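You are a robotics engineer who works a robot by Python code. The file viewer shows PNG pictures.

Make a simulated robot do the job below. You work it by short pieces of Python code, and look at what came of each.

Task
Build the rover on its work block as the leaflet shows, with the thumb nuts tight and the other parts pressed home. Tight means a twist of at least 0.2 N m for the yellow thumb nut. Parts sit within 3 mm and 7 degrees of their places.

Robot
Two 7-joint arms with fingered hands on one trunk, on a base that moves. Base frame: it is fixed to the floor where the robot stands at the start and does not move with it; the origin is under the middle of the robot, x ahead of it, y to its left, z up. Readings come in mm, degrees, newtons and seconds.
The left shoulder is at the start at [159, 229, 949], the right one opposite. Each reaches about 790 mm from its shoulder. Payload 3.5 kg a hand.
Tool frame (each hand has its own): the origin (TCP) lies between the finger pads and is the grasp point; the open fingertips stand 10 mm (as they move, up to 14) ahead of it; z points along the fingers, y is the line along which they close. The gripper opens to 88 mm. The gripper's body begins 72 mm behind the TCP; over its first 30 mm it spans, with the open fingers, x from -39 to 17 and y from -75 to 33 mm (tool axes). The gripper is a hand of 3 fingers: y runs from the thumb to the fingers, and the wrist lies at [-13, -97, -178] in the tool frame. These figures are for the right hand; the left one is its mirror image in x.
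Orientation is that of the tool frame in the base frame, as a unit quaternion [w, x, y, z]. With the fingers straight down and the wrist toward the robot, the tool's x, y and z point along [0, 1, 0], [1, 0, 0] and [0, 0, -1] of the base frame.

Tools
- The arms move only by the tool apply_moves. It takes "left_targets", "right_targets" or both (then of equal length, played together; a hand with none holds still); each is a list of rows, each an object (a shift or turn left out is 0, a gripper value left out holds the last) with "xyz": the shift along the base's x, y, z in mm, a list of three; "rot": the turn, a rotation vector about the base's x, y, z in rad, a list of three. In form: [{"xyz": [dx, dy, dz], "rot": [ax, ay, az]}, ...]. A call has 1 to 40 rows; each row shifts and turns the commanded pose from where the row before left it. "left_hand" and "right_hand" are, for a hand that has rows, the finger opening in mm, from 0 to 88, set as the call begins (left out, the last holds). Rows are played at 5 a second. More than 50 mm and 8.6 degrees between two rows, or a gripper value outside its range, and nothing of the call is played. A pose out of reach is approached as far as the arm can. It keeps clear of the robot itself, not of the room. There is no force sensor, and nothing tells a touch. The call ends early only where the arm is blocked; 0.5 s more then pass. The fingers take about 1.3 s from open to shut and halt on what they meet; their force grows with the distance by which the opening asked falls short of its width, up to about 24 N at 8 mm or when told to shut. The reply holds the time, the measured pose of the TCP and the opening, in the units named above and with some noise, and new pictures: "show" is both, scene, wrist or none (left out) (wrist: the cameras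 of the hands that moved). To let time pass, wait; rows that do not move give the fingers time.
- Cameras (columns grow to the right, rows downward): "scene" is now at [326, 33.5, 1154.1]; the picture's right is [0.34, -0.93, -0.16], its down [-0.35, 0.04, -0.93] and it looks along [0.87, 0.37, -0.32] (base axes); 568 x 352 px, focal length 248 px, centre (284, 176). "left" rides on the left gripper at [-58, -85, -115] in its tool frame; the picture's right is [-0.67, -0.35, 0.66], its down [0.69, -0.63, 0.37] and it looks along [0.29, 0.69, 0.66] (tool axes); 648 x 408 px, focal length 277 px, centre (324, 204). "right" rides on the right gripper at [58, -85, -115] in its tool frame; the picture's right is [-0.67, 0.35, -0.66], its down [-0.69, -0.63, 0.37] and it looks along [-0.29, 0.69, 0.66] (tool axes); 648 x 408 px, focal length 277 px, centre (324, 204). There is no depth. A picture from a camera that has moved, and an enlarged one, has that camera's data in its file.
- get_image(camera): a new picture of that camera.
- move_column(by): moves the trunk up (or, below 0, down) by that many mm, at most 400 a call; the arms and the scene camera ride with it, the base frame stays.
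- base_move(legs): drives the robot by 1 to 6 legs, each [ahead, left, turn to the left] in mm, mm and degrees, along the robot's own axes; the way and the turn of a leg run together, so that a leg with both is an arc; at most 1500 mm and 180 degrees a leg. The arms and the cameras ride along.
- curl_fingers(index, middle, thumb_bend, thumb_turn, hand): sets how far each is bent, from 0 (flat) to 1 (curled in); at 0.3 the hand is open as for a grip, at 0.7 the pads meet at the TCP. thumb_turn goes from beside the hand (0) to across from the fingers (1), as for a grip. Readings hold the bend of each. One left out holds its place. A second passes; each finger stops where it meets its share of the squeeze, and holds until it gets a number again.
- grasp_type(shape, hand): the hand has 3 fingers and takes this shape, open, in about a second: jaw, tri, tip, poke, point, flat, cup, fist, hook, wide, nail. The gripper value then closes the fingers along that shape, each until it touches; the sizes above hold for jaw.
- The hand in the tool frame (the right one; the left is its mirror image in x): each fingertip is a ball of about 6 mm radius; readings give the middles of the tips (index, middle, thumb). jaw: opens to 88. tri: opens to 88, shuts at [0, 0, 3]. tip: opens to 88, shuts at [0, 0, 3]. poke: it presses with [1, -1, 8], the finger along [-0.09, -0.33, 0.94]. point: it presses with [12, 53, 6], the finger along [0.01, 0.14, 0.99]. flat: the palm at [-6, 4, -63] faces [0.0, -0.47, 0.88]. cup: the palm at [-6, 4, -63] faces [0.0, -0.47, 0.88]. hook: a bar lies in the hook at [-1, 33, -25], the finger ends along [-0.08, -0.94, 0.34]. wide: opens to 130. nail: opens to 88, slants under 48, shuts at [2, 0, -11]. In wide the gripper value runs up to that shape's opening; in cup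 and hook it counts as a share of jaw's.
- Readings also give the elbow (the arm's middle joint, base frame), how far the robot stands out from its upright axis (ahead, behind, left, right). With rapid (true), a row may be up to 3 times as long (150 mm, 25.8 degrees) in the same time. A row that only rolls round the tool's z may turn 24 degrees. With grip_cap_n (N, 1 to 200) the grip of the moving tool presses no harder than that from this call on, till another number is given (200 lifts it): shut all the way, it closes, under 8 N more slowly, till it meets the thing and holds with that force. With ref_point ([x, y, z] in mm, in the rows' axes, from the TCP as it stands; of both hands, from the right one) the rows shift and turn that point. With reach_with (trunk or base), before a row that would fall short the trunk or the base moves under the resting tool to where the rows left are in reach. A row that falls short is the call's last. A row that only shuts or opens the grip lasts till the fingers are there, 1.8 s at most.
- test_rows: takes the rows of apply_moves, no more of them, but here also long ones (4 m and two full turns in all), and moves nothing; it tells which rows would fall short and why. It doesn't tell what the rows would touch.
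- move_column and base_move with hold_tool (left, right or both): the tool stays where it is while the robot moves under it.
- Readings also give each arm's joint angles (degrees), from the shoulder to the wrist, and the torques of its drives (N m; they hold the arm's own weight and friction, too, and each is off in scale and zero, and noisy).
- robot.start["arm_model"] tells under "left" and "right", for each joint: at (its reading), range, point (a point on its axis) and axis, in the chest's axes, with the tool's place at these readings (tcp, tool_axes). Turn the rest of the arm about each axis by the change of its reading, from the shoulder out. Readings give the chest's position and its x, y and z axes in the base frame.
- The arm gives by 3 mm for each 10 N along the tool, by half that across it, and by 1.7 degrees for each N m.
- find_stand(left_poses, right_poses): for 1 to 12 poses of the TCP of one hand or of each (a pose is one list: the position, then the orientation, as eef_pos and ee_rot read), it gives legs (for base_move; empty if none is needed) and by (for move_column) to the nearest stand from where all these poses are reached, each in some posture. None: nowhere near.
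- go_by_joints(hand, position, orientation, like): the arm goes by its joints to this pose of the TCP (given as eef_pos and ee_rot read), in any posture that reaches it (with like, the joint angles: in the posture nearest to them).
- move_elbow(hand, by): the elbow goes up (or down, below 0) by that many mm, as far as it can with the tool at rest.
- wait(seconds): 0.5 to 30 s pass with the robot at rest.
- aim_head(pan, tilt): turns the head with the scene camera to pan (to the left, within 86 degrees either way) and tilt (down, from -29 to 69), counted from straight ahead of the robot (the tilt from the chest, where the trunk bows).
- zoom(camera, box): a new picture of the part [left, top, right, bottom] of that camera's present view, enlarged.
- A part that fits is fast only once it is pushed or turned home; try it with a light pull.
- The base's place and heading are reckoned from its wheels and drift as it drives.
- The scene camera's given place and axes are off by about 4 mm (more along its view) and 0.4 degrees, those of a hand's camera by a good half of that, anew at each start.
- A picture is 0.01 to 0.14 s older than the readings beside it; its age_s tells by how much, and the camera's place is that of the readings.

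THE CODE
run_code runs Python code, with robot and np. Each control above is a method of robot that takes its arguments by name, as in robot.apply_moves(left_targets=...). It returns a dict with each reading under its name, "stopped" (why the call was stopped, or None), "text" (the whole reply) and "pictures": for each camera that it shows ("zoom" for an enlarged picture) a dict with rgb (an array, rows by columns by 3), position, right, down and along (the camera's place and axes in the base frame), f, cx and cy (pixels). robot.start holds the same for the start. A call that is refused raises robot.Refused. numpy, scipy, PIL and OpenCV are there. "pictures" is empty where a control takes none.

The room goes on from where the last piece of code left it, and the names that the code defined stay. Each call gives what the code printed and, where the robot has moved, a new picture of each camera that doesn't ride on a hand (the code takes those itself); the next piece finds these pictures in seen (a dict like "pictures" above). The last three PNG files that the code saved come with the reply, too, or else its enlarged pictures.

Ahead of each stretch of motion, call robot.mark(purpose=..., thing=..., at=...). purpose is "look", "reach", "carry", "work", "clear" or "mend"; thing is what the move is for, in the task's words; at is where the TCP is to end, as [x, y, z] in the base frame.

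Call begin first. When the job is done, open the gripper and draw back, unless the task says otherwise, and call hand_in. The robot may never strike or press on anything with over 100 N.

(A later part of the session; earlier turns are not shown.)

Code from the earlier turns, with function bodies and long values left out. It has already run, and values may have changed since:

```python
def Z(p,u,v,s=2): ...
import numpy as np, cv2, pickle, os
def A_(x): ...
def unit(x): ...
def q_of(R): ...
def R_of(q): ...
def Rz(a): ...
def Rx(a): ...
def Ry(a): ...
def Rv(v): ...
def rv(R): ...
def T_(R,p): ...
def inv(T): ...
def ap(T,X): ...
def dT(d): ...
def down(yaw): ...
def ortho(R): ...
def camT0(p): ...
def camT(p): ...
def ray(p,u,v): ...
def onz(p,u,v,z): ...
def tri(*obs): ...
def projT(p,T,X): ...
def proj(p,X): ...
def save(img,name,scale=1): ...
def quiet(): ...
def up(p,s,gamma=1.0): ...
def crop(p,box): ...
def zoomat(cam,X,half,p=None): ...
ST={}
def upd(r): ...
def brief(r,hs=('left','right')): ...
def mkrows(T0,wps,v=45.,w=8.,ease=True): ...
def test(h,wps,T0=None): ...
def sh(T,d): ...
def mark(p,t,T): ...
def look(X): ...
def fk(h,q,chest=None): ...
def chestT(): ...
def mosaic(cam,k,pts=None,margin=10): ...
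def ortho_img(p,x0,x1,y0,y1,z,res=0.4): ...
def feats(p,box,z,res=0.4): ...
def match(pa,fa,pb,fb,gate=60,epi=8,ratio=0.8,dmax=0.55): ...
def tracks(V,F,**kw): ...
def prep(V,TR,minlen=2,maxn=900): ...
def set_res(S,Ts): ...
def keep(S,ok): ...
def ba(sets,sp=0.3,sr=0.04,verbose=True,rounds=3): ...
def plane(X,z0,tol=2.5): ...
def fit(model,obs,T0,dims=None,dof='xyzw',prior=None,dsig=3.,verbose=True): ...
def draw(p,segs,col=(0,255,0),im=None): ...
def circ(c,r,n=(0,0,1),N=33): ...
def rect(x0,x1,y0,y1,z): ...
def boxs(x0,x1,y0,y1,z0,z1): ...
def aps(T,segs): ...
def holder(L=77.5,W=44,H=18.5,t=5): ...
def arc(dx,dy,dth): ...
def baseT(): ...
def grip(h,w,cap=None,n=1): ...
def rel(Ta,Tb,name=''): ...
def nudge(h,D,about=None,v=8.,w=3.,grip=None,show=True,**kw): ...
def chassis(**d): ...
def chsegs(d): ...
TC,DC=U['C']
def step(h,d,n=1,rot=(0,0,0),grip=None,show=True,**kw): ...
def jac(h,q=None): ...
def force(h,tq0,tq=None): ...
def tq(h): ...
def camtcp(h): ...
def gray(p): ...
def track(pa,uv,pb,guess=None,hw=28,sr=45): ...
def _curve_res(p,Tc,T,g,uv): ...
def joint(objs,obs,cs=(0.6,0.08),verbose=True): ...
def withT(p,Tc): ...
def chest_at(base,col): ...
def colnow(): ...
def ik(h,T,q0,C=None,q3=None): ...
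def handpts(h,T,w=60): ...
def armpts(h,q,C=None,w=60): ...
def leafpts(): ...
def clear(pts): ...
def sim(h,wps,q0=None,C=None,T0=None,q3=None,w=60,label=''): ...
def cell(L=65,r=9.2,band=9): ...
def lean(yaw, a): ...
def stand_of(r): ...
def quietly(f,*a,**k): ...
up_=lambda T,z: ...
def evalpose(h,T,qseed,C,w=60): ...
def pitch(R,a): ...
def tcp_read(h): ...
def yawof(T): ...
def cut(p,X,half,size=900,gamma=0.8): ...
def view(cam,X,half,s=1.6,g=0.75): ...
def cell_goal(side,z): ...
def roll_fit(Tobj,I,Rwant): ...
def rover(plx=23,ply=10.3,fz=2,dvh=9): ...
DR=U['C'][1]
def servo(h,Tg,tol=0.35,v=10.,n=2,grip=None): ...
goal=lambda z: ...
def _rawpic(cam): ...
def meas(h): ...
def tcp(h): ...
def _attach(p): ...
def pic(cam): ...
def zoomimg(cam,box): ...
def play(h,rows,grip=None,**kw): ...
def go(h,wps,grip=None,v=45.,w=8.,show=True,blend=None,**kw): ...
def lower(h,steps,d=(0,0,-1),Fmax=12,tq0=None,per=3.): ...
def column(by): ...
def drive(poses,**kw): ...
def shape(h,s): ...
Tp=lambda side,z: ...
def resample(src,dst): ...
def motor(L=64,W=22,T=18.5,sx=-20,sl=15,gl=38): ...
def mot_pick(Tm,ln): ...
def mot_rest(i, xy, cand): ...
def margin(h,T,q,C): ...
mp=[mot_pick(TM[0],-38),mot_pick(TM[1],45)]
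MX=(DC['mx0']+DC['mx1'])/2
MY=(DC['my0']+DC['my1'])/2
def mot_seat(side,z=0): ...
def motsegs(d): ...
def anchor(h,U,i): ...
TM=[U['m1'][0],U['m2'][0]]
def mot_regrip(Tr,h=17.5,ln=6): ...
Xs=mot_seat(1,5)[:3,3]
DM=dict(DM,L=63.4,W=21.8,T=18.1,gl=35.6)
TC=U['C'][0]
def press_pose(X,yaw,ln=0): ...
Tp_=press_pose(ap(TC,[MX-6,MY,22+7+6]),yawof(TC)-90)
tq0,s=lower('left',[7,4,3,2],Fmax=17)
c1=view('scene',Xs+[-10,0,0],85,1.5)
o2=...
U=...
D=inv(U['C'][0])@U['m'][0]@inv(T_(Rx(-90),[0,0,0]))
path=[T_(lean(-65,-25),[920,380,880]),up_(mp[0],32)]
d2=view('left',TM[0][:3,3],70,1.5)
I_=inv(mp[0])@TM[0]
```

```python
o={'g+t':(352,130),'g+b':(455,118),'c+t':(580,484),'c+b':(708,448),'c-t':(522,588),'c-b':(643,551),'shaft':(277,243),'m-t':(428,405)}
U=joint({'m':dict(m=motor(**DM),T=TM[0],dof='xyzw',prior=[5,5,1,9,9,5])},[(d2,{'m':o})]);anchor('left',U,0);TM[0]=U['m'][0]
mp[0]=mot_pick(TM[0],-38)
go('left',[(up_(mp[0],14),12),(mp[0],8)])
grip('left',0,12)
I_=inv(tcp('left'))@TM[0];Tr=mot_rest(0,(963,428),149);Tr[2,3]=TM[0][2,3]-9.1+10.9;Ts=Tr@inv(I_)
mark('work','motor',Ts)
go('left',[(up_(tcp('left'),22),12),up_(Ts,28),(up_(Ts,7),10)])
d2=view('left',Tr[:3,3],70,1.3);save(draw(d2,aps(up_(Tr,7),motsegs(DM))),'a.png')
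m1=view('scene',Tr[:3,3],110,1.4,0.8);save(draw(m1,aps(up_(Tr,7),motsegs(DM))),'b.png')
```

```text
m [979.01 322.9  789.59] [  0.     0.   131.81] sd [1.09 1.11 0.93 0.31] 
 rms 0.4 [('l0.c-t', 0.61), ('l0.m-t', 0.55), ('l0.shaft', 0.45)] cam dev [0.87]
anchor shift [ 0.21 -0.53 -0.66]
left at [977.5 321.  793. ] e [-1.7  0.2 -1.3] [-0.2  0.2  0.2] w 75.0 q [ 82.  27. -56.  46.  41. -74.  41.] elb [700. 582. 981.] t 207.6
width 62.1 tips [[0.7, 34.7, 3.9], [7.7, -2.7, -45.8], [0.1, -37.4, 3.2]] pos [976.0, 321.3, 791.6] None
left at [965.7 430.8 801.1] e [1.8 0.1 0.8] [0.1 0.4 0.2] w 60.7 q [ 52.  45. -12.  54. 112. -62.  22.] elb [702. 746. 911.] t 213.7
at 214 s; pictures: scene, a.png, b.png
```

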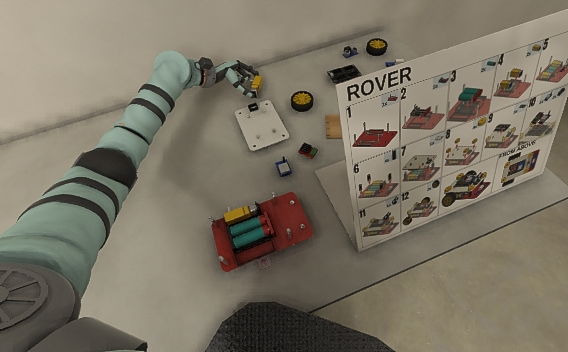

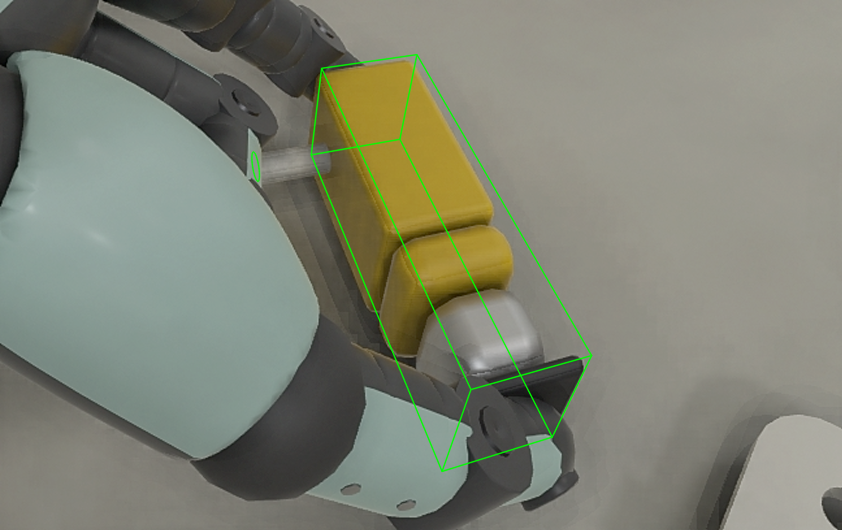

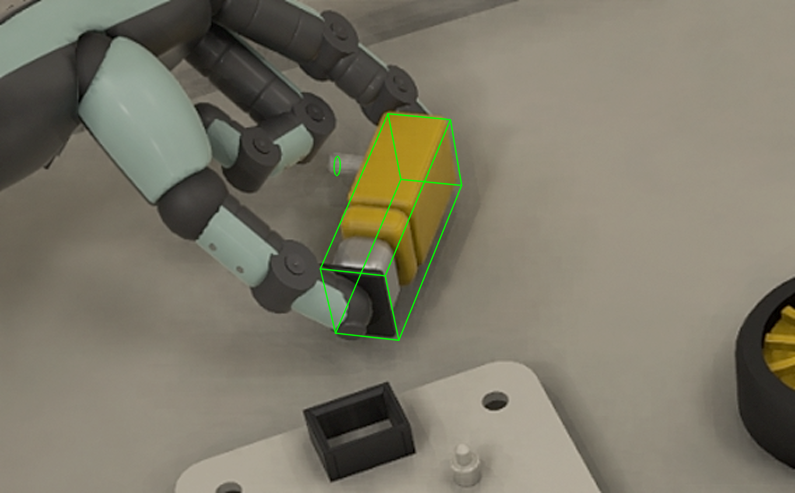

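```python
tq0,s=lower('left',[6,2],Fmax=2.5)
grip('left',72)
Tg=mot_regrip(Tr)
mark('reach','motor',Tg)
go('left',[(up_(tcp('left'),35),15),T_(lean(15,15),[955,432,860])])
shape('left','jaw')
go('left',[up_(Tg,32)],grip=34)
d2=view('left',Tr[:3,3],70,1.5);save(draw(d2,aps(Tr,motsegs(DM))),'a.png')
```

```text
cmd 6.0 lag -0.1 F [ 0.4 -0.1 -0. ] w 60.7
 cmd 8.0 lag 0.0 F [-0.6  0.5 -1. ] w 60.5
width 70.9 tips [[0.4, 41.7, 3.2], [7.8, -2.6, -40.9], [-0.6, -42.0, 2.2]] pos [965.1, 429.9, 794.2] None
left at [954.8 432.  860.5] e [-0.5  0.   1.3] [ 0.   0.4 -0.1] w 70.9 q [  69.   54.  -41.   84.   68. -104.  124.] elb [737. 727. 985.] t 219.4
jaw [[-5.4, 49.8, 2.0], [9.5, 44.6, 4.1], [0.3, -50.2, 1.2]]
left at [970.5 423.5 832.8] e [ 0.9 -1.3 -0.5] [ 0.1 -0.2 -0.2] w 34.5 q [  86.   30.  -44.   39.   72. -130.  159.] elb [ 712.  582. 1004.] t 223.0
at 223 s; pictures: scene, a.png
```

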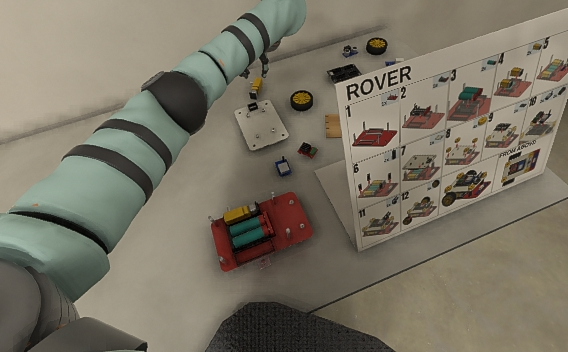

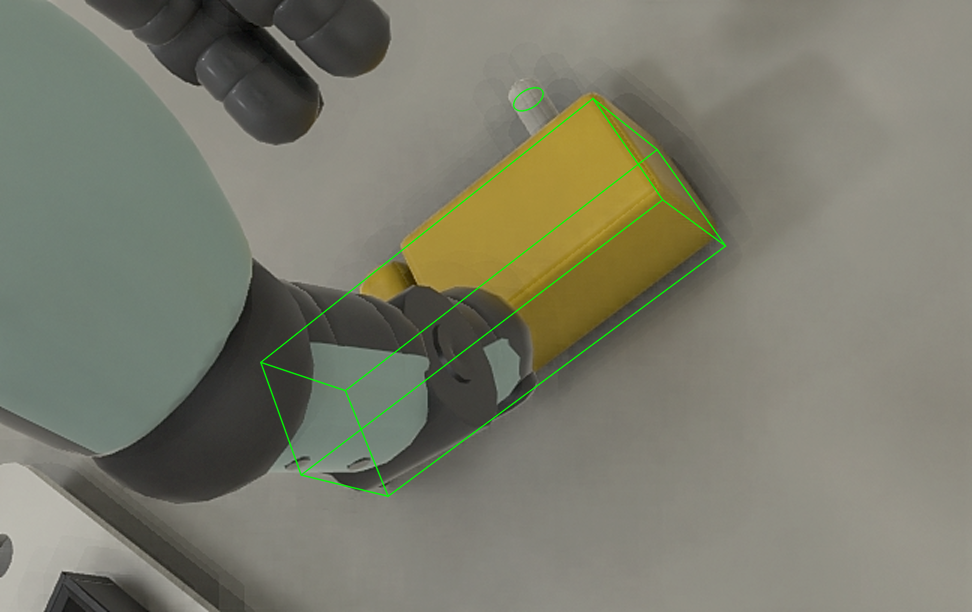

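```python
Tr=sh(Tr,[0.6,0.9,0]);Tg=sh(mot_regrip(Tr),Tr[:3,0]*1.3)
go('left',[(up_(Tg,14),12),(Tg,8)])
grip('left',0,8)
Im=inv(tcp('left'))@Tr
mark('carry','motor',mot_seat(-1))
go('left',[(up_(tcp('left'),30),15),T_(lean(10,5),[900,450,880])])
column(85)
Tq=mot_seat(-1)@inv(Im)
path=[T_(lean(-70,5),[780,520,930]),T_(lean(-140,5),[640,545,910]),up_(Tq,65),(up_(Tq,13),18)]
q=sim('left',path+[Tq])
go('left',path)
Xs=mot_seat(-1,5)[:3,3]
c1=view('scene',Xs+[10,0,0],85,2);save(c1,'a.png')
d2=view('left',Xs,65,2);save(d2,'b.png')
```

```text
left at [969.9 425.1 800.8] e [ 0.5 -1.1  0.8] [ 0.1 -0.1 -0.2] w 34.5 q [  84.   29.  -45.   37.   69. -124.  157.] elb [707. 584. 994.] t 224.3
width 15.7 tips [[-5.4, 12.9, 2.9], [9.9, 13.2, 2.5], [-0.2, -15.3, 1.8]] pos [970.4, 423.9, 802.5] None
left at [899.7 450.  880. ] e [-0.9  0.  -0. ] [0.1 0.1 0. ] w 0.0 q [  68.   54.  -37.   97.   81. -127.  130.] elb [735. 735. 983.] t 228.7
col 193.0 
 q [ 43.  76. -36. 110.  99. -62.  23.] err 0 margin 34(j4) leaf/wall/table [141. 123. 178.] elbow [ 672.  890. 1108.]
 q [ 42.  68. -36. 115. 136. -92. -29.] err 0 margin 28(j5) leaf/wall/table [129. 232. 158.] elbow [ 675.  867. 1072.]
 q [  39.   46.  -36.  126.  144. -128.  -16.] err 0 margin 18(j4) leaf/wall/table [105. 295. 142.] elbow [655. 794. 982.]
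 q [  32.   41.  -36.  122.  137. -131.  -21.] err 0 margin 22(j4) leaf/wall/table [105. 350.  90.] elbow [624. 801. 947.]
 q [  30.   40.  -36.  120.  135. -132.  -22.] err 0 margin 24(j4) leaf/wall/table [106. 358.  77.] elbow [616. 802. 940.]
left at [526.  548.8 842.4] e [0.8 0.9 1.8] [ 0.1  0.1 -0. ] w 0.0 q [  38.   49.  -45.  123.  133. -116.  -29.] elb [653. 807. 986.] t 236.5
at 236 s; pictures: scene, a.png, b.png
```

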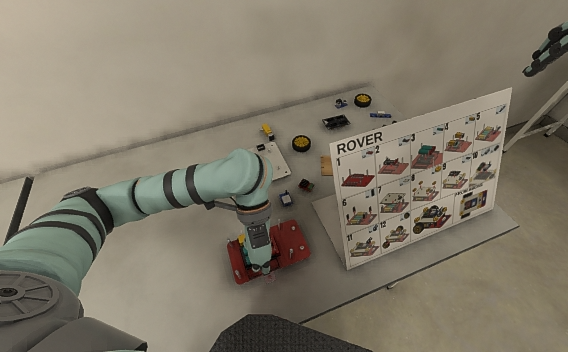

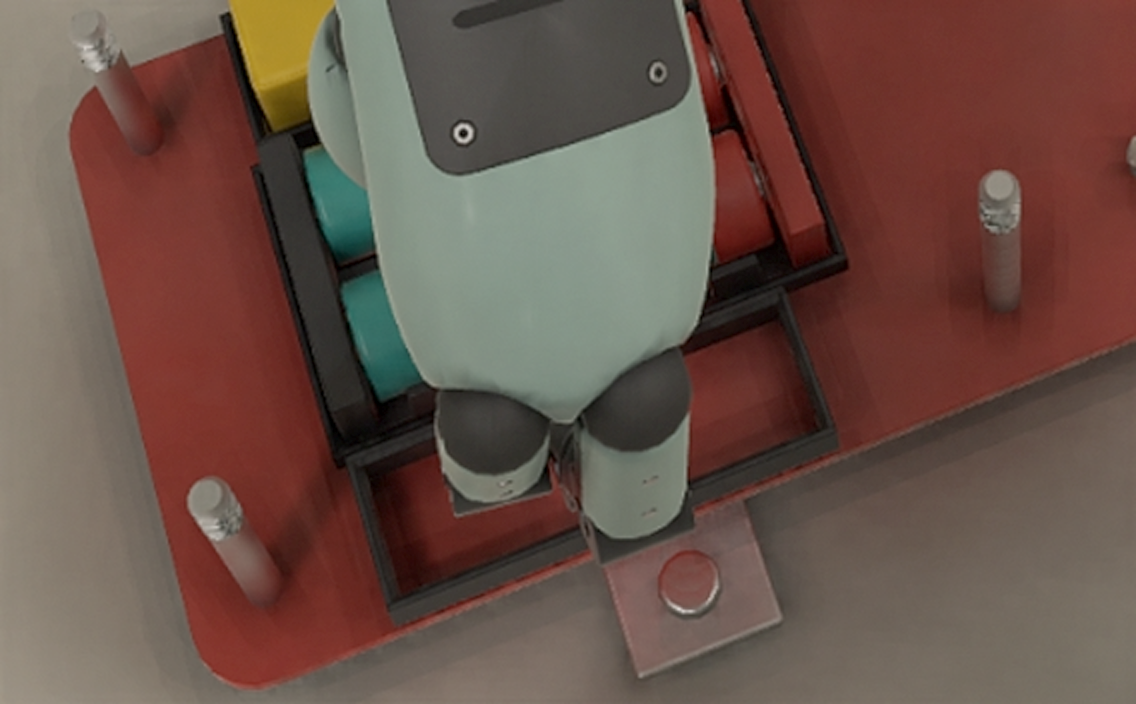

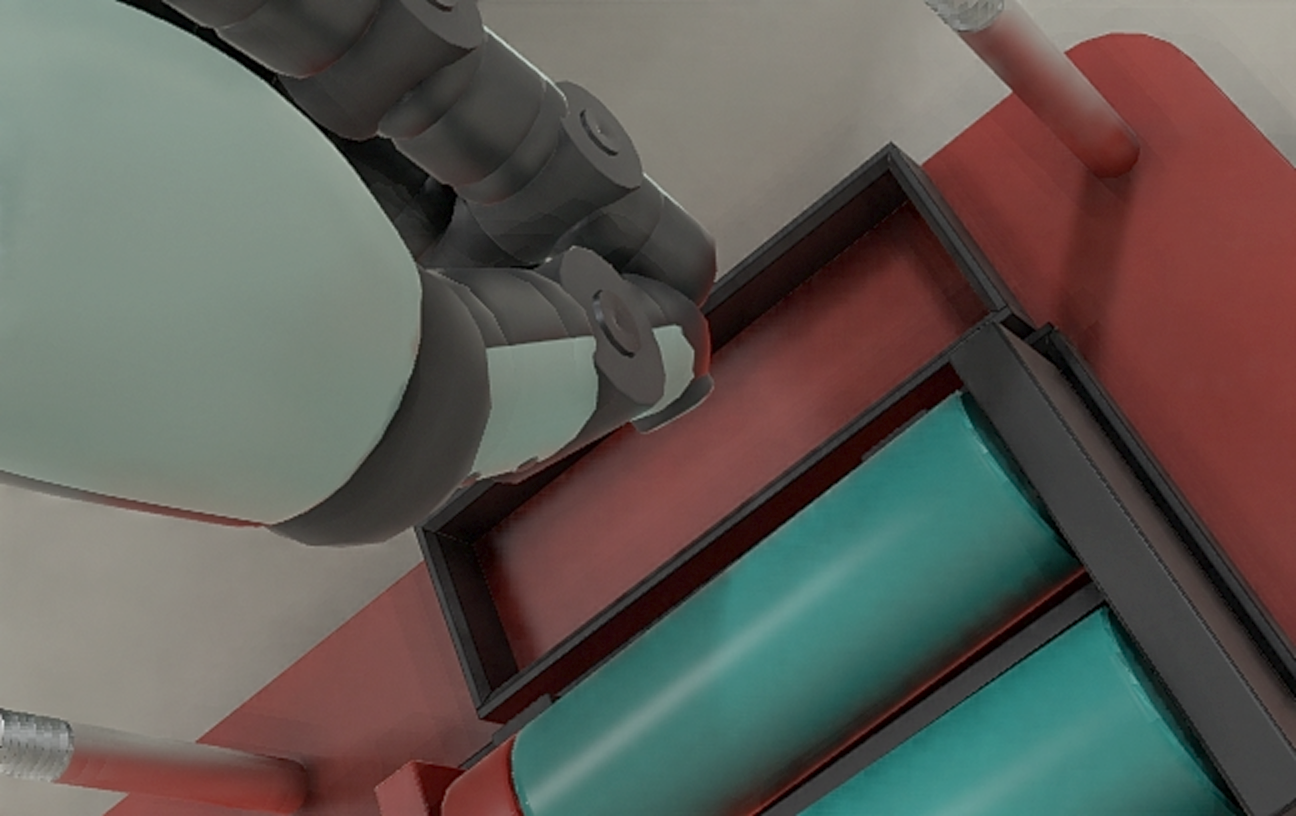

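```python
m1=view('scene',[963,428,790],90,2,0.8);save(draw(m1,aps(Tr,motsegs(DM))),'a.png')
```

```text
at 236 s; pictures: a.png
```

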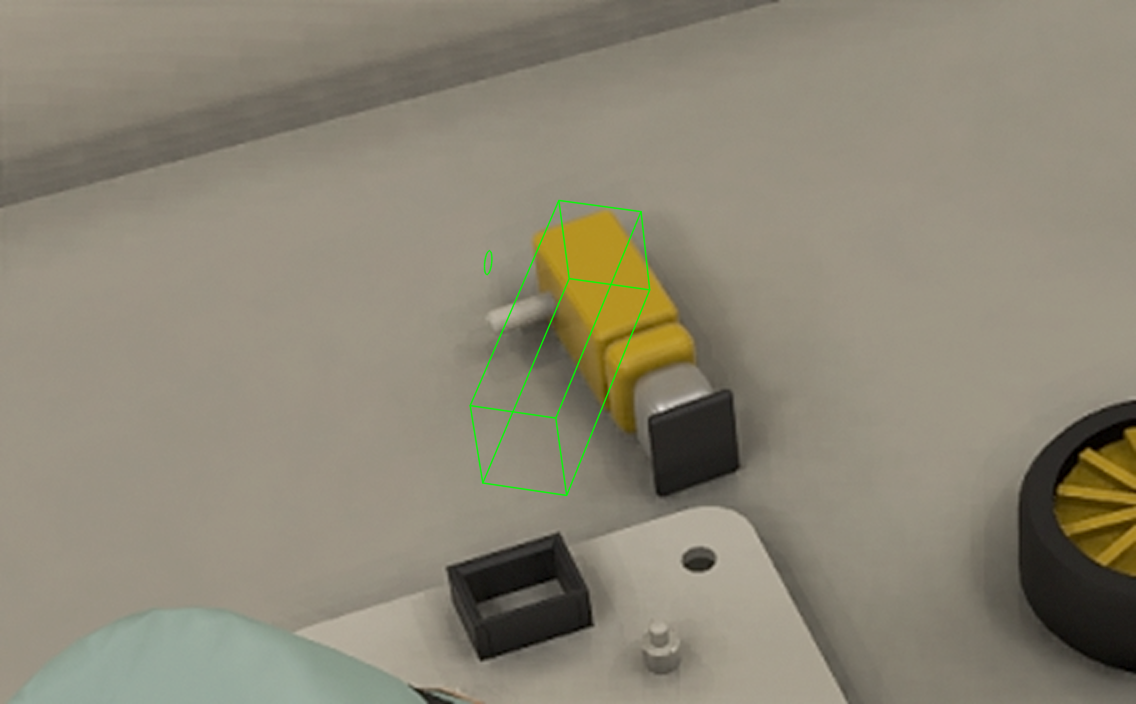

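```python
# right motor standing: '+' is up, 't' is the shaft side
o={'c+t':(648,416),'c+b':(731,390),'c-b':(740,468),'c-t':(658,496),'g+t':(534,237),'g+b':(610,210),'shaft':(490,322)}
T0_=T_(Rz(183),[955,410,789.8])
U=joint({'m':dict(m={k:(Rx(90)@A_(v).T).T for k,v in motor(**DM).items()},T=T0_,dof='xyw')},[(m1,{'m':o})])
Tr=U['m'][0]@T_(Rx(90),[0,0,0])
def mot_regrip2(Tr,h=15.5,ln=-8):
    R_=lean(yawof(Tr)+90,ln);return T_(R_,ap(T_(Rz(yawof(Tr)),Tr[:3,3]),[-7,0,h-11])-R_@A_([1.5,0,2.8]))
Tg=mot_regrip2(Tr);print(Tg.round(2))
def held(h,lo,hi):
    w=ST[h+'_gripper_width']
    if not lo<w<hi: raise RuntimeError('grip lost? width %.1f'%w)
for b,col in (((229,584,-35.4),108),((252,578,-35.4),112)):
    C=chest_at(b,col);q=quietly(sim,'left',[T_(lean(-100,0),[760,500,900])],None,C);sim('left',[up_(Tg,32),Tg],q,C)
C=chest_at((120,560,-5),130);Tq=mot_seat(-1)@inv(inv(Tg)@Tr);sim('left',[T_(lean(-40,0),[620,560,950]),up_(Tq,60),Tq],q,C)
quiet()
```

```text
m [961.41 414.54 789.8 ] [   0.      0.   -171.97] sd [2.41 1.66 0.3 ] 
 rms 0.6 [('s0.shaft', 0.8), ('s0.g+t', 0.78), ('s0.c+t', 0.73)] cam dev [0.36]
[[  0.98   0.14   0.14 966.49]
 [  0.14  -0.99   0.02 415.25]
 [  0.14   0.    -0.99 796.86]
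 [  0.     0.     0.     1.  ]]
 q [ 73.  54. -45.  61. 105. -68. -16.] err 0 margin 39(j4) leaf/wall/table [210.  64.  76.] elbow [747. 721. 998.]
 q [ 71.  52. -45.  59. 103. -65. -20.] err 0 margin 57(j4) leaf/wall/table [282.  64.  44.] elbow [743. 718. 982.]
 q [ 70.  57. -45.  70. 102. -67. -11.] err 0 margin 34(j4) leaf/wall/table [210.  64.  77.] elbow [766. 737. 998.]
 q [ 67.  55. -45.  68. 100. -63. -14.] err 0 margin 64(j5) leaf/wall/table [289.  64.  44.] elbow [762. 734. 982.]
 q [  77.   46.  -45.  117.   91. -102.   74.] err 0 margin 21(j4) leaf/wall/table [152. 380. 184.] elbow [ 509.  897. 1027.]
 q [  60.   19.  -45.  126.  109. -179.  161.] err 56 margin -15(j6) leaf/wall/table [144. 401.  58.] elbow [469. 798. 898.]
 q [  40.    2.  -45.  121.   78. -189.  147.] err 49 margin -25(j6) leaf/wall/table [113. 465. -23.] elbow [368. 746. 817.]
at 236 s; pictures: q.png
```

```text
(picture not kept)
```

```python
for b,col in (((90,400,0),110),((60,380,5),110),((100,420,10),160)):
    C=chest_at(b,col)
    for q3 in (-50,-80):
        m,q,c=margin('left',Tq,[80,60,q3,110,80,-90,80],C);print(b,col,q3,round(m),q.round(0),A_(c).round(0),fk('left',q,C)[1][3].round(0))
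mark('mend','motor',Tg)
go('left',[(up_(tcp('left'),55),20),T_(lean(-110,0),[760,500,960])],grip=34)
column(-83)
go('left',[up_(Tg,32)])
d2=view('left',Tr[:3,3],70,1.5);save(d2,'a.png')
```

```text
(90, 400, 0) 110 -50 7 [  59.   48.  -50.  137.   91. -149.  137.] [113. 473.  74.] [405. 803. 925.]
(90, 400, 0) 110 -80 6 [  87.   59.  -80.  138.   83. -119.  140.] [113. 473.  74.] [ 441.  811. 1051.]
(60, 380, 5) 110 -50 16 [  63.   45.  -50.  128.   80. -134.  119.] [113. 473.  74.] [354. 795. 931.]
(60, 380, 5) 110 -80 16 [  89.   56.  -80.  128.   78. -108.  126.] [113. 473.  74.] [ 384.  807. 1054.]
(100, 420, 10) 160 -50 25 [  48.   24.  -50.  119.   59. -135.  107.] [113. 473.  74.] [318. 771. 899.]
(100, 420, 10) 160 -80 24 [  77.   38.  -80.  120.   70. -114.  127.] [113. 473.  74.] [ 393.  810. 1040.]
left at [760.1 500.5 960.4] e [0.4 1.4 1.1] [ 0.   0.3 -0. ] w 32.7 q [ 45.  62. -23. 101. 124. -94. -10.] elb [ 686.  838. 1064.] t 239.6
col 110.0 
left at [966.7 415.8 828.7] e [ 0.5  1.5 -0.3] [-0.2  0.3 -0.2] w 32.4 q [ 70.  51. -36.  59. 100. -73. -17.] elb [738. 714. 988.] t 243.3
at 243 s; pictures: scene, a.png
```

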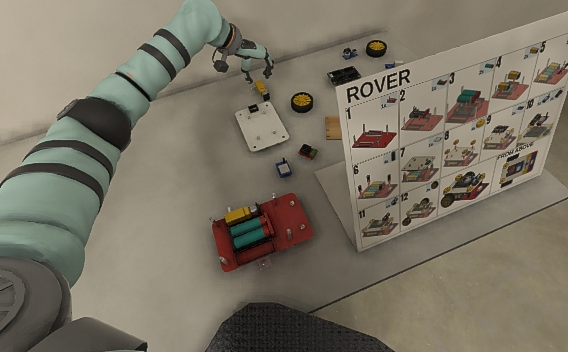

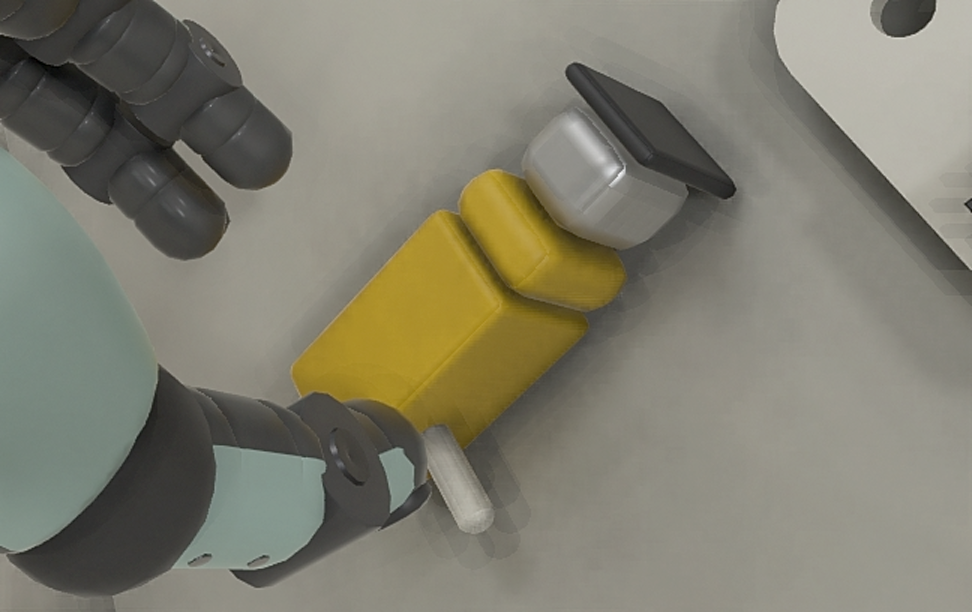

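```python
MS={k:(Rx(90)@A_(v).T).T for k,v in motor(**DM).items()}
o={'c+b':(575,59),'c+t':(653,157),'c-t':(741,192),'m+b':(443,207),'m+t':(502,303),'m-t':(592,320),'g+b':(288,371),'shaft':(477,523)}
U=joint({'m':dict(m=MS,T=T_(Rz(188),Tr[:3,3]),dof='xyzw',prior=[5,5,1,9,9,5])},[(d2,{'m':o})]);anchor('left',U,0)
Tr=U['m'][0]@T_(Rx(90),[0,0,0]);Tg=mot_regrip2(Tr,15,-6)
go('left',[(up_(Tg,14),12),(Tg,8)])
grip('left',0,9)
Im=inv(tcp('left'))@Tr
mark('carry','motor',mot_seat(-1))
go('left',[(up_(tcp('left'),25),10)]);held('left',10,19)
d2=view('left',tcp('left')[:3,3],60,1.3);save(draw(d2,aps(tcp('left')@Im,motsegs(DM))),'a.png');print(ST['left_fingertips'])
```

```text
m [957.13 414.31 790.83] [   0.      0.   -172.19] sd [1.1  1.14 0.92 0.3 ] 
 rms 0.6 [('l0.m-t', 1.26), ('l0.m+b', 0.73), ('l0.g+b', 0.56)] cam dev [0.64]
anchor shift [-0.13 -0.19 -1.01]
left at [962.3 415.  797.5] e [ 1.   0.1 -1.3] [ 0.1 -0.7 -0.1] w 32.4 q [ 68.  48. -36.  57.  99. -70. -20.] elb [732. 710. 972.] t 244.4
width 14.4 tips [[-5.2, 13.2, 3.5], [9.6, 13.7, 2.9], [0.1, -13.8, 2.5]] pos [962.9, 415.3, 795.6] None
left at [962.3 415.  822.5] e [ 1.  -0.5  0.6] [ 0.1 -0.7 -0. ] w 14.3 q [ 69.  50. -35.  59. 101. -73. -17.] elb [733. 713. 985.] t 247.2
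[[-5.2, 13.2, 3.5], [9.6, 13.7, 2.9], [0.1, -13.8, 2.5]]
at 247 s; pictures: scene, a.png
```

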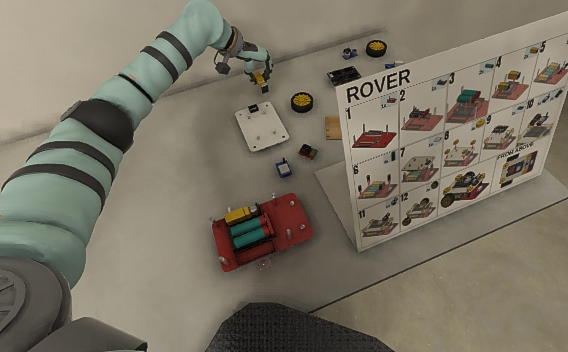

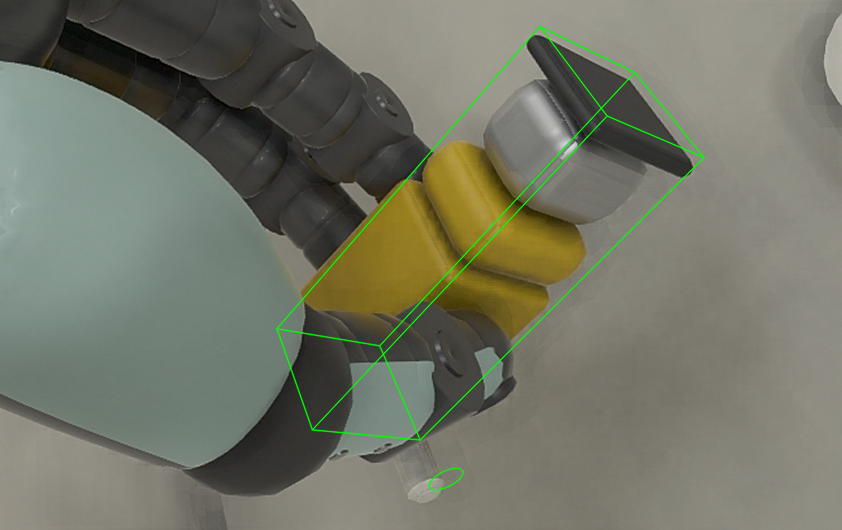

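```python
go('left',[T_(lean(-55,-6),[830,530,900])]);held('left',10,19)
column(45)
drive([(80,400,8)]);held('left',10,19)
look([564,535,810])
c1=view('scene',TC[:3,3],130,2,0.7)
save(draw(c1,aps(TC,chsegs(DC))),'a.png',0.8)
Tq=mot_seat(-1)@inv(Im)
path=[T_(lean(-3,-6),[540,600,930]),up_(Tq,65),(up_(Tq,13),18)]
q=sim('left',path+[Tq],q3=-70)
```

```text
left at [830.5 529.9 900.2] e [ 1.4 -0.3  0.7] [ 0.2 -0.5  0.1] w 12.1 q [ 52.  87. -32. 120.  89. -74.  51.] elb [ 694.  888. 1064.] t 249.0
col 155.0 
t 253.2 base [73.4, 406.1, 8.7] chest [100.9, 410.4, 1115.2] trunk [-194.0, 260.0] stopped None []
took 2.8999999999999773 stands out [568.0, 264.0, 579.0, 546.0]
Traceback (most recent call last):
  File "code108", line 4, in <module>
    drive([(80,400,8)]);held('left',10,19)
                        ~~~~^^^^^^^^^^^^^^
  File "code105", line 12, in held
    if not lo<w<hi: raise RuntimeError('grip lost? width %.1f'%w)
                    ^^^^^^^^^^^^^^^^^^^^^^^^^^^^^^^^^^^^^^^^^^^^^
RuntimeError: grip lost? width 0.0
at 253 s; pictures: scene
```

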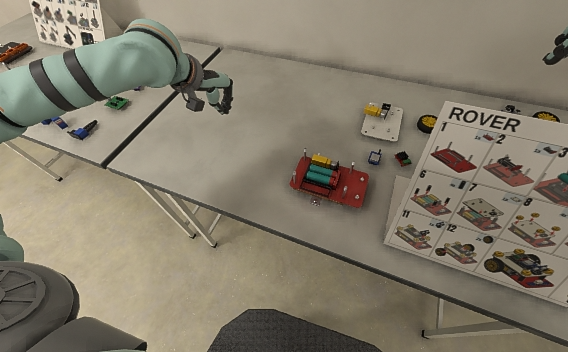

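```python
m1=view('scene',[850,480,800],120,2,0.8);save(m1,'a.png')
m2=view('left',[850,480,800],130,1.6,0.8);save(m2,'b.png')
print(ST['left_fingertips'])
```

```text
[[-4.4, 3.0, 3.4], [10.8, 3.1, 1.8], [0.4, -2.4, 1.2]]
at 253 s; pictures: a.png, b.png
```

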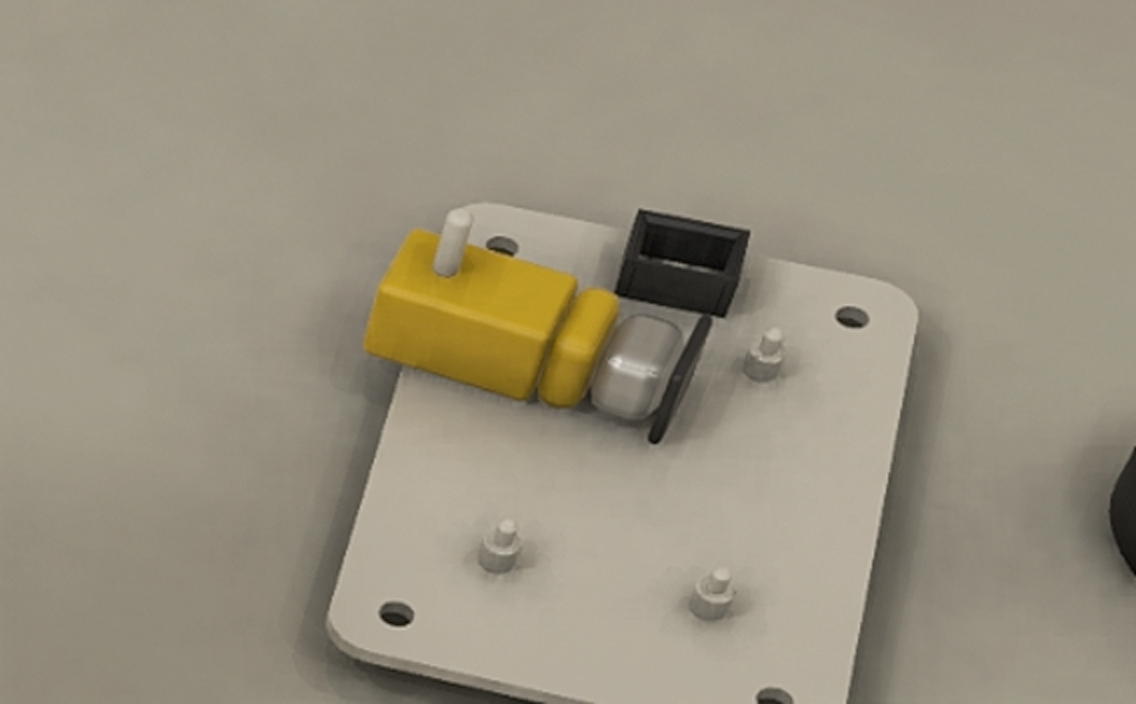

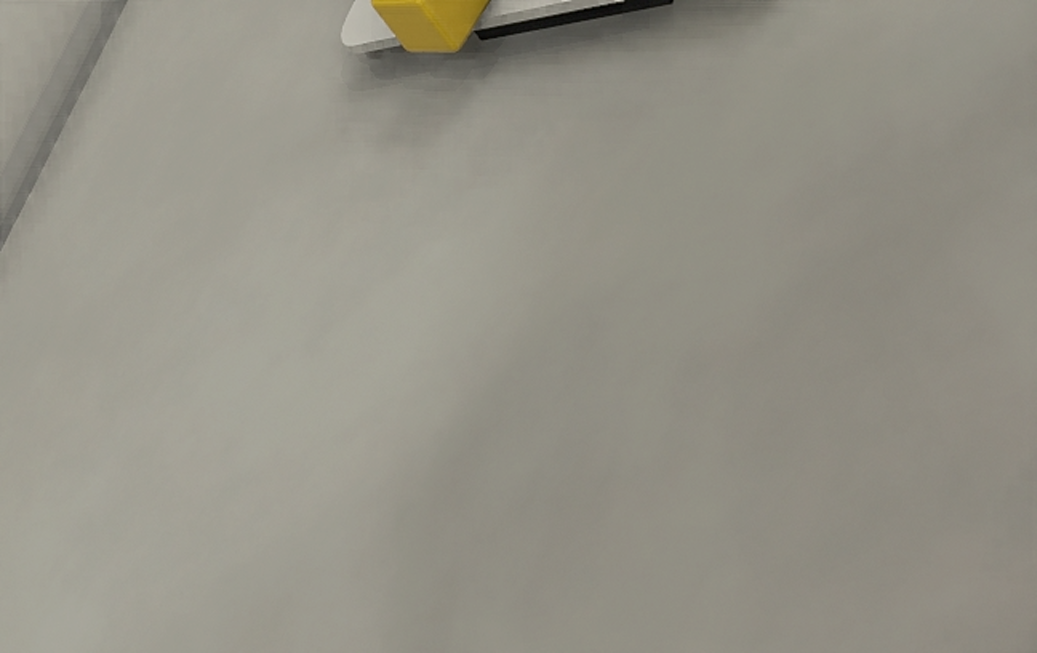

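```python
o={'g-t':(414,226),'g+t':(378,289),'g+b':(362,350),'m-t':(580,274),'m+b':(526,402),'c-t':(712,315),'c+b':(657,445),'shaft':(460,216),'root':(446,269)}
# x toward -y; y = z x x = +x (far side) -> swap the labels
o={k.replace('-','#').replace('+','-').replace('#','+'):v for k,v in o.items()}
U=joint({'m':dict(m=motor(**DM),T=T_(Rz(-92),[865,490,805]),prior=[30,30,4,8,8,20])},[(m1,{'m':o})]);Tm=U['m'][0]
def mot_pick3(Tm,ln,up=2.):
    R_=Tm[:3,:3]@lean(0,ln);return T_(R_,ap(Tm,[0,up,1])-R_@A_([0.4,-1,3.2]))
for ln in (35,45):
    Tg=mot_pick3(Tm,ln);Tq=mot_seat(-1)@inv(inv(Tg)@Tm);print(ln,'tool z at place',Tq[:3,2].round(2))
    print(' pick',*[A_(a).round(0) for a in margin('left',Tg,[70,60,-50,70,140,-60,-20],chest_at((229,584,-35.4),120))])
    for b,col in (((73,406,8.7),155),((100,500,-10),155),((110,620,-20),155),((60,520,0),230)):
        for q3 in (-30,-70):
            for seed in ([50,80,q3,120,30,-40,40],):
                m,q,c=margin('left',Tq,seed,chest_at(b,col));print(' ',b,col,round(m),q.round(0),A_(c).round(0),fk('left',q,chest_at(b,col))[1][3].round(0))
quiet()
```

```text
m [849.03 487.62 803.53] [  0.37   0.13 -93.31] sd [1.52 2.67 2.12 1.23 0.81 0.93] 
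 rms 0.39 [('s0.g-b', 0.69), ('s0.g-t', 0.53), ('s0.m-b', 0.44)] cam dev [0.06]
35 tool z at place [ 0.82  0.05 -0.57]
 pick 7.0 [  68.   54.  -50.   49.  157. -102.  -15.] [252.  37.  42.]
  (73, 406, 8.7) 155 19 [ 20.  30. -30. 125.  46. -59. -49.] [116. 521.  39.] [162. 796. 845.]
  (73, 406, 8.7) 155 18 [ 52.  57. -70. 126.  14. -42.   6.] [115. 521.  39.] [264. 887. 987.]
  (100, 500, -10) 155 6 [  4.  25. -30. 138.  21. -67. -32.] [116. 521.  39.] [218. 841. 827.]
  (100, 500, -10) 155 4 [ 41.  57. -70. 140.   6. -73.  28.] [116. 521.  39.] [397. 914. 958.]
  (110, 620, -20) 155 12 [ -7.  -9. -30. 132.   3. -67. -53.] [116. 521.  39.] [170. 788. 818.]
  (110, 620, -20) 155 10 [ 42.  39. -70. 134.  12. -97.  35.] [116. 497.  39.] [470. 898. 903.]
  (60, 520, 0) 230 31 [  9.   8. -30. 106.  27. -49. -61.] [116. 521.  39.] [142. 786. 890.]
  (60, 520, 0) 230 36 [ 40.  37. -70. 108.   1. -47.  11.] [116. 521.  39.] [289. 896. 987.]
45 tool z at place [ 0.71  0.04 -0.7 ]
 pick -3.0 [  73.   45.  -50.   25.  167. -121.  -10.] [252.  14.  36.]
  (73, 406, 8.7) 155 21 [ 26.  32. -30. 123.  57. -69. -39.] [116. 520.  57.] [194. 804. 859.]
  (73, 406, 8.7) 155 19 [ 58.  58. -70. 125.  34. -43.   1.] [116. 520.  57.] [ 281.  886. 1008.]
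  (100, 500, -10) 155 5 [ 12.  31. -30. 139.  35. -78. -18.] [116. 520.  57.] [268. 856. 840.]
  (100, 500, -10) 155 4 [ 48.  60. -70. 140.  20. -71.  31.] [116. 520.  57.] [418. 914. 987.]
  (110, 620, -20) 155 11 [  5.   0. -30. 133.  16. -86. -30.] [116. 520.  57.] [241. 814. 805.]
  (110, 620, -20) 155 9 [ 50.  43. -70. 135.  26. -96.  42.] [116. 468.  57.] [499. 898. 936.]
  (60, 520, 0) 230 33 [ 14.  10. -30. 107.  36. -61. -50.] [116. 520.  57.] [173. 795. 896.]
  (60, 520, 0) 230 36 [ 45.  38. -70. 108.  19. -48.   8.] [116. 520.  57.] [ 309.  898. 1007.]
at 253 s; pictures: q.png
```

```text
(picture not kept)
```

```python
Tg=mot_pick3(Tm,32)
mark('mend','motor',Tg)
drive([(235,590,-35)])
look([720,470,800])
shape('left','tip')
path=[up_(Tg,70),(up_(Tg,34),25)]
sim('left',path+[Tg]);test('left',path+[Tg])
go('left',path,grip=77)
d2=view('left',Tm[:3,3],70,1.5);save(d2,'a.png')
m1=view('scene',Tm[:3,3]+[0,0,10],110,1.6,0.8);save(m1,'b.png')
```

```text
t 255.7 base [238.2, 588.4, -35.5] chest [258.4, 573.2, 1115.6] trunk [-194.0, 260.0] stopped None []
took 2.5 stands out [568.0, 255.0, 578.0, 547.0]
tip [[0.5, 47.2, 3.1], [7.2, -4.3, -37.1], [0.4, -46.5, 2.7]]
 q [  64.   52.  -39.   53.  148. -106.   -8.] err 0 margin 16(j5) leaf/wall/table [217.  44. 114.] elbow [ 732.  749. 1031.]
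 q [  62.   49.  -39.   48.  145. -104.  -13.] err 0 margin 19(j5) leaf/wall/table [255.  44.  78.] elbow [ 727.  740. 1016.]
 q [  61.   46.  -39.   43.  143. -103.  -18.] err 0 margin 21(j5) leaf/wall/table [251.  44.  44.] elbow [ 722.  727. 1002.]
every row is in reach
left fingertips at the last pose, as now bent (base frame): [[847.0, 437.0, 807.0], [878.0, 488.0, 836.0], [853.0, 534.0, 807.0]]
left at [851.8 486.  841.7] e [-1.4 -1.3  0.6] [-0.1  0.3  0.1] w 75.1 q [  62.   51.  -40.   51.  146. -102.  -13.] elb [ 726.  748. 1021.] t 260.2
at 260 s; pictures: scene, a.png, b.png
```

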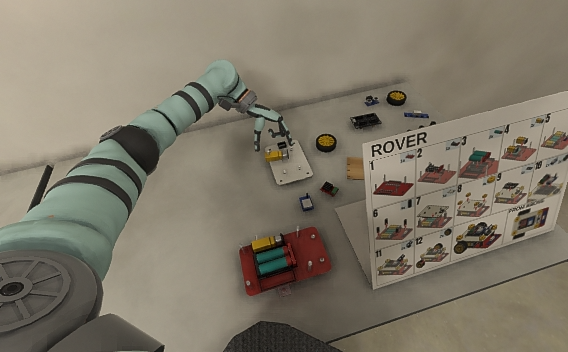

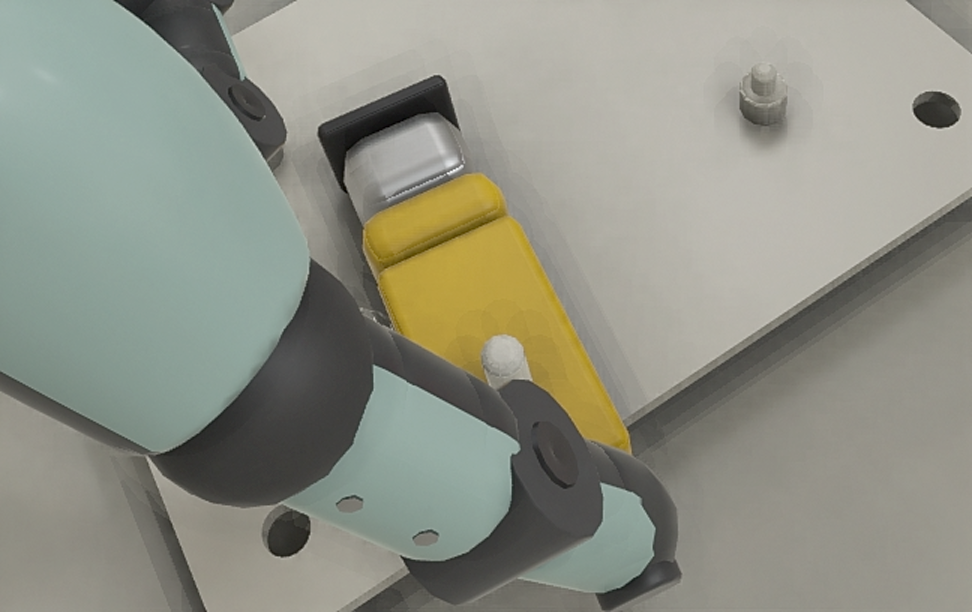

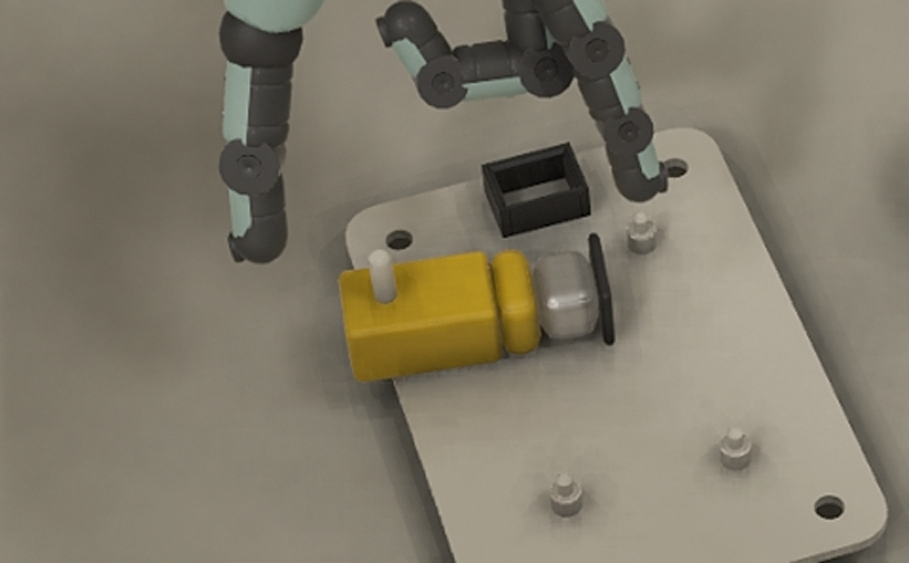

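```python
ob=[(d2,{'m':{'c+t':(316,127),'c-t':(442,72),'m+t':(377,274),'m-t':(516,214),'g-t':(632,446),'shaft':(503,352)}}),
    (m1,{'m':{'g+t':(339,271),'g-b':(356,382),'m+t':(486,251),'m-b':(501,361),'c+t':(597,233),'c-b':(613,346),'shaft':(380,257)}})]
U=joint({'m':dict(m=motor(**DM),T=Tm,prior=[9,9,3,1,1,9])},ob);anchor('left',U,0);Tm=U['m'][0]
Tg=mot_pick3(Tm,32,2.5)
go('left',[(up_(Tg,16),12),(Tg,8)])
grip('left',0,13)
Im=inv(tcp('left'))@Tm
mark('carry','motor',mot_seat(-1))
go('left',[(up_(tcp('left'),25),10)]);held('left',57,66)
d2=view('left',tcp('left')[:3,3],60,1.3);save(draw(d2,aps(tcp('left')@Im,motsegs(DM))),'a.png');print(ST['left_fingertips'])
```

```text
m [850.46 484.22 803.25] [  0.44   0.38 -94.34] sd [0.99 0.95 1.13 0.61 0.4  0.25] 
 rms 0.41 [('l0.shaft', 0.68), ('s1.m+t', 0.65), ('s1.g+t', 0.57)] cam dev [0.84 0.75]
anchor shift [-0.69 -0.67 -0.43]
left at [854.2 482.9 807.2] e [0.9 1.3 1. ] [ 0.2 -0.4  0.1] w 75.1 q [  62.   46.  -40.   44.  144. -103.  -18.] elb [ 724.  728. 1007.] t 261.6
width 59.1 tips [[0.4, 35.4, 2.9], [7.2, -2.7, -44.1], [0.3, -37.1, 2.0]] pos [854.2, 484.0, 808.8] None
left at [854.2 482.9 832.2] e [ 0.7 -0.1  2. ] [ 0.2 -0.2  0.2] w 59.1 q [  63.   49.  -40.   47.  145. -104.  -14.] elb [ 726.  737. 1018.] t 264.2
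[[0.4, 35.4, 2.9], [8.3, -2.2, -49.3], [0.3, -37.1, 2.0]]
at 264 s; pictures: scene, a.png
```

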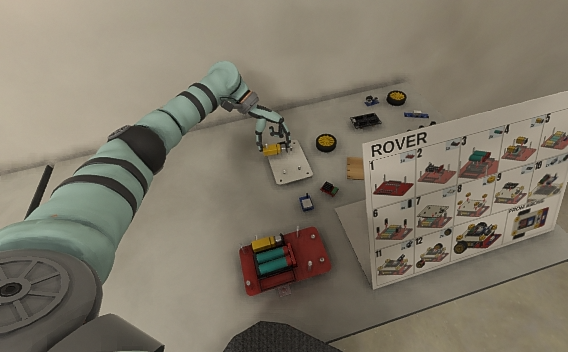

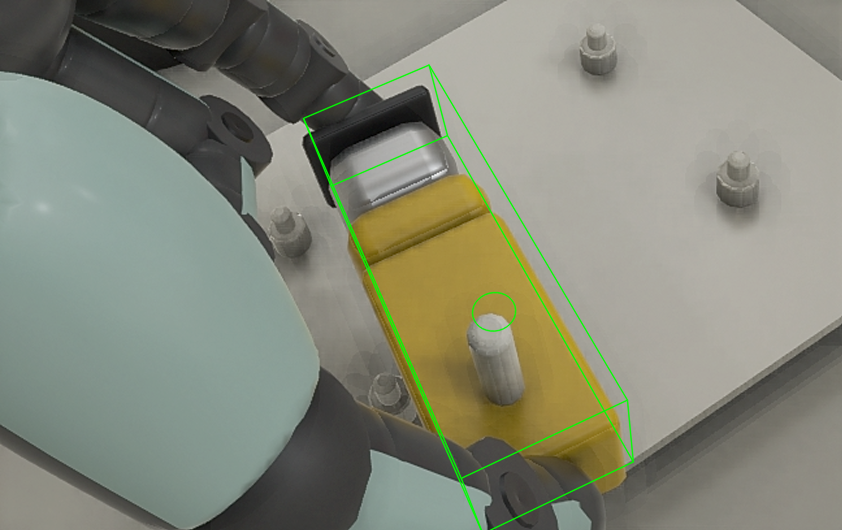

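```python
go('left',[T_(lean(-100,0),[835,535,890])]);held('left',57,66)
drive([(55,440,5)]);held('left',57,66)
look([564,535,810])
c1=view('scene',TC[:3,3],130,2,0.7)
save(draw(c1,aps(TC,chsegs(DC))),'a.png')
Tq=mot_seat(-1)@inv(Im)
path=[up_(Tq,70),(up_(Tq,14),18)]
q=sim('left',path+[Tq]);t=test('left',path+[Tq])
```

```text
left at [835.  535.  890.6] e [-0.1  0.   1.6] [-0.1 -0.2  0. ] w 59.1 q [ 45.  72. -29.  96. 124. -78. -19.] elb [ 705.  870. 1052.] t 266.0
t 268.8 base [53.9, 446.8, 4.2] chest [81.0, 448.6, 1115.0] trunk [-194.0, 260.0] stopped None []
took 2.8000000000000114 stands out [552.0, 258.0, 570.0, 545.0]
 q [ 27.  30. -30. 131.  43. -71. -34.] err 0 margin 13(j4) leaf/wall/table [121. 465. 102.] elbow [213. 822. 858.]
 q [ 19.  25. -30. 125.  38. -61. -46.] err 0 margin 19(j4) leaf/wall/table [116. 521.  47.] elbow [172. 804. 836.]
 q [ 18.  24. -30. 123.  37. -58. -49.] err 0 margin 21(j4) leaf/wall/table [116. 521.  32.] elbow [163. 800. 832.]
every row is in reach
left fingertips at the last pose, as now bent (base frame): [[526.0, 505.0, 822.0], [484.0, 539.0, 856.0], [521.0, 576.0, 822.0]]
at 270 s; pictures: scene, a.png
```

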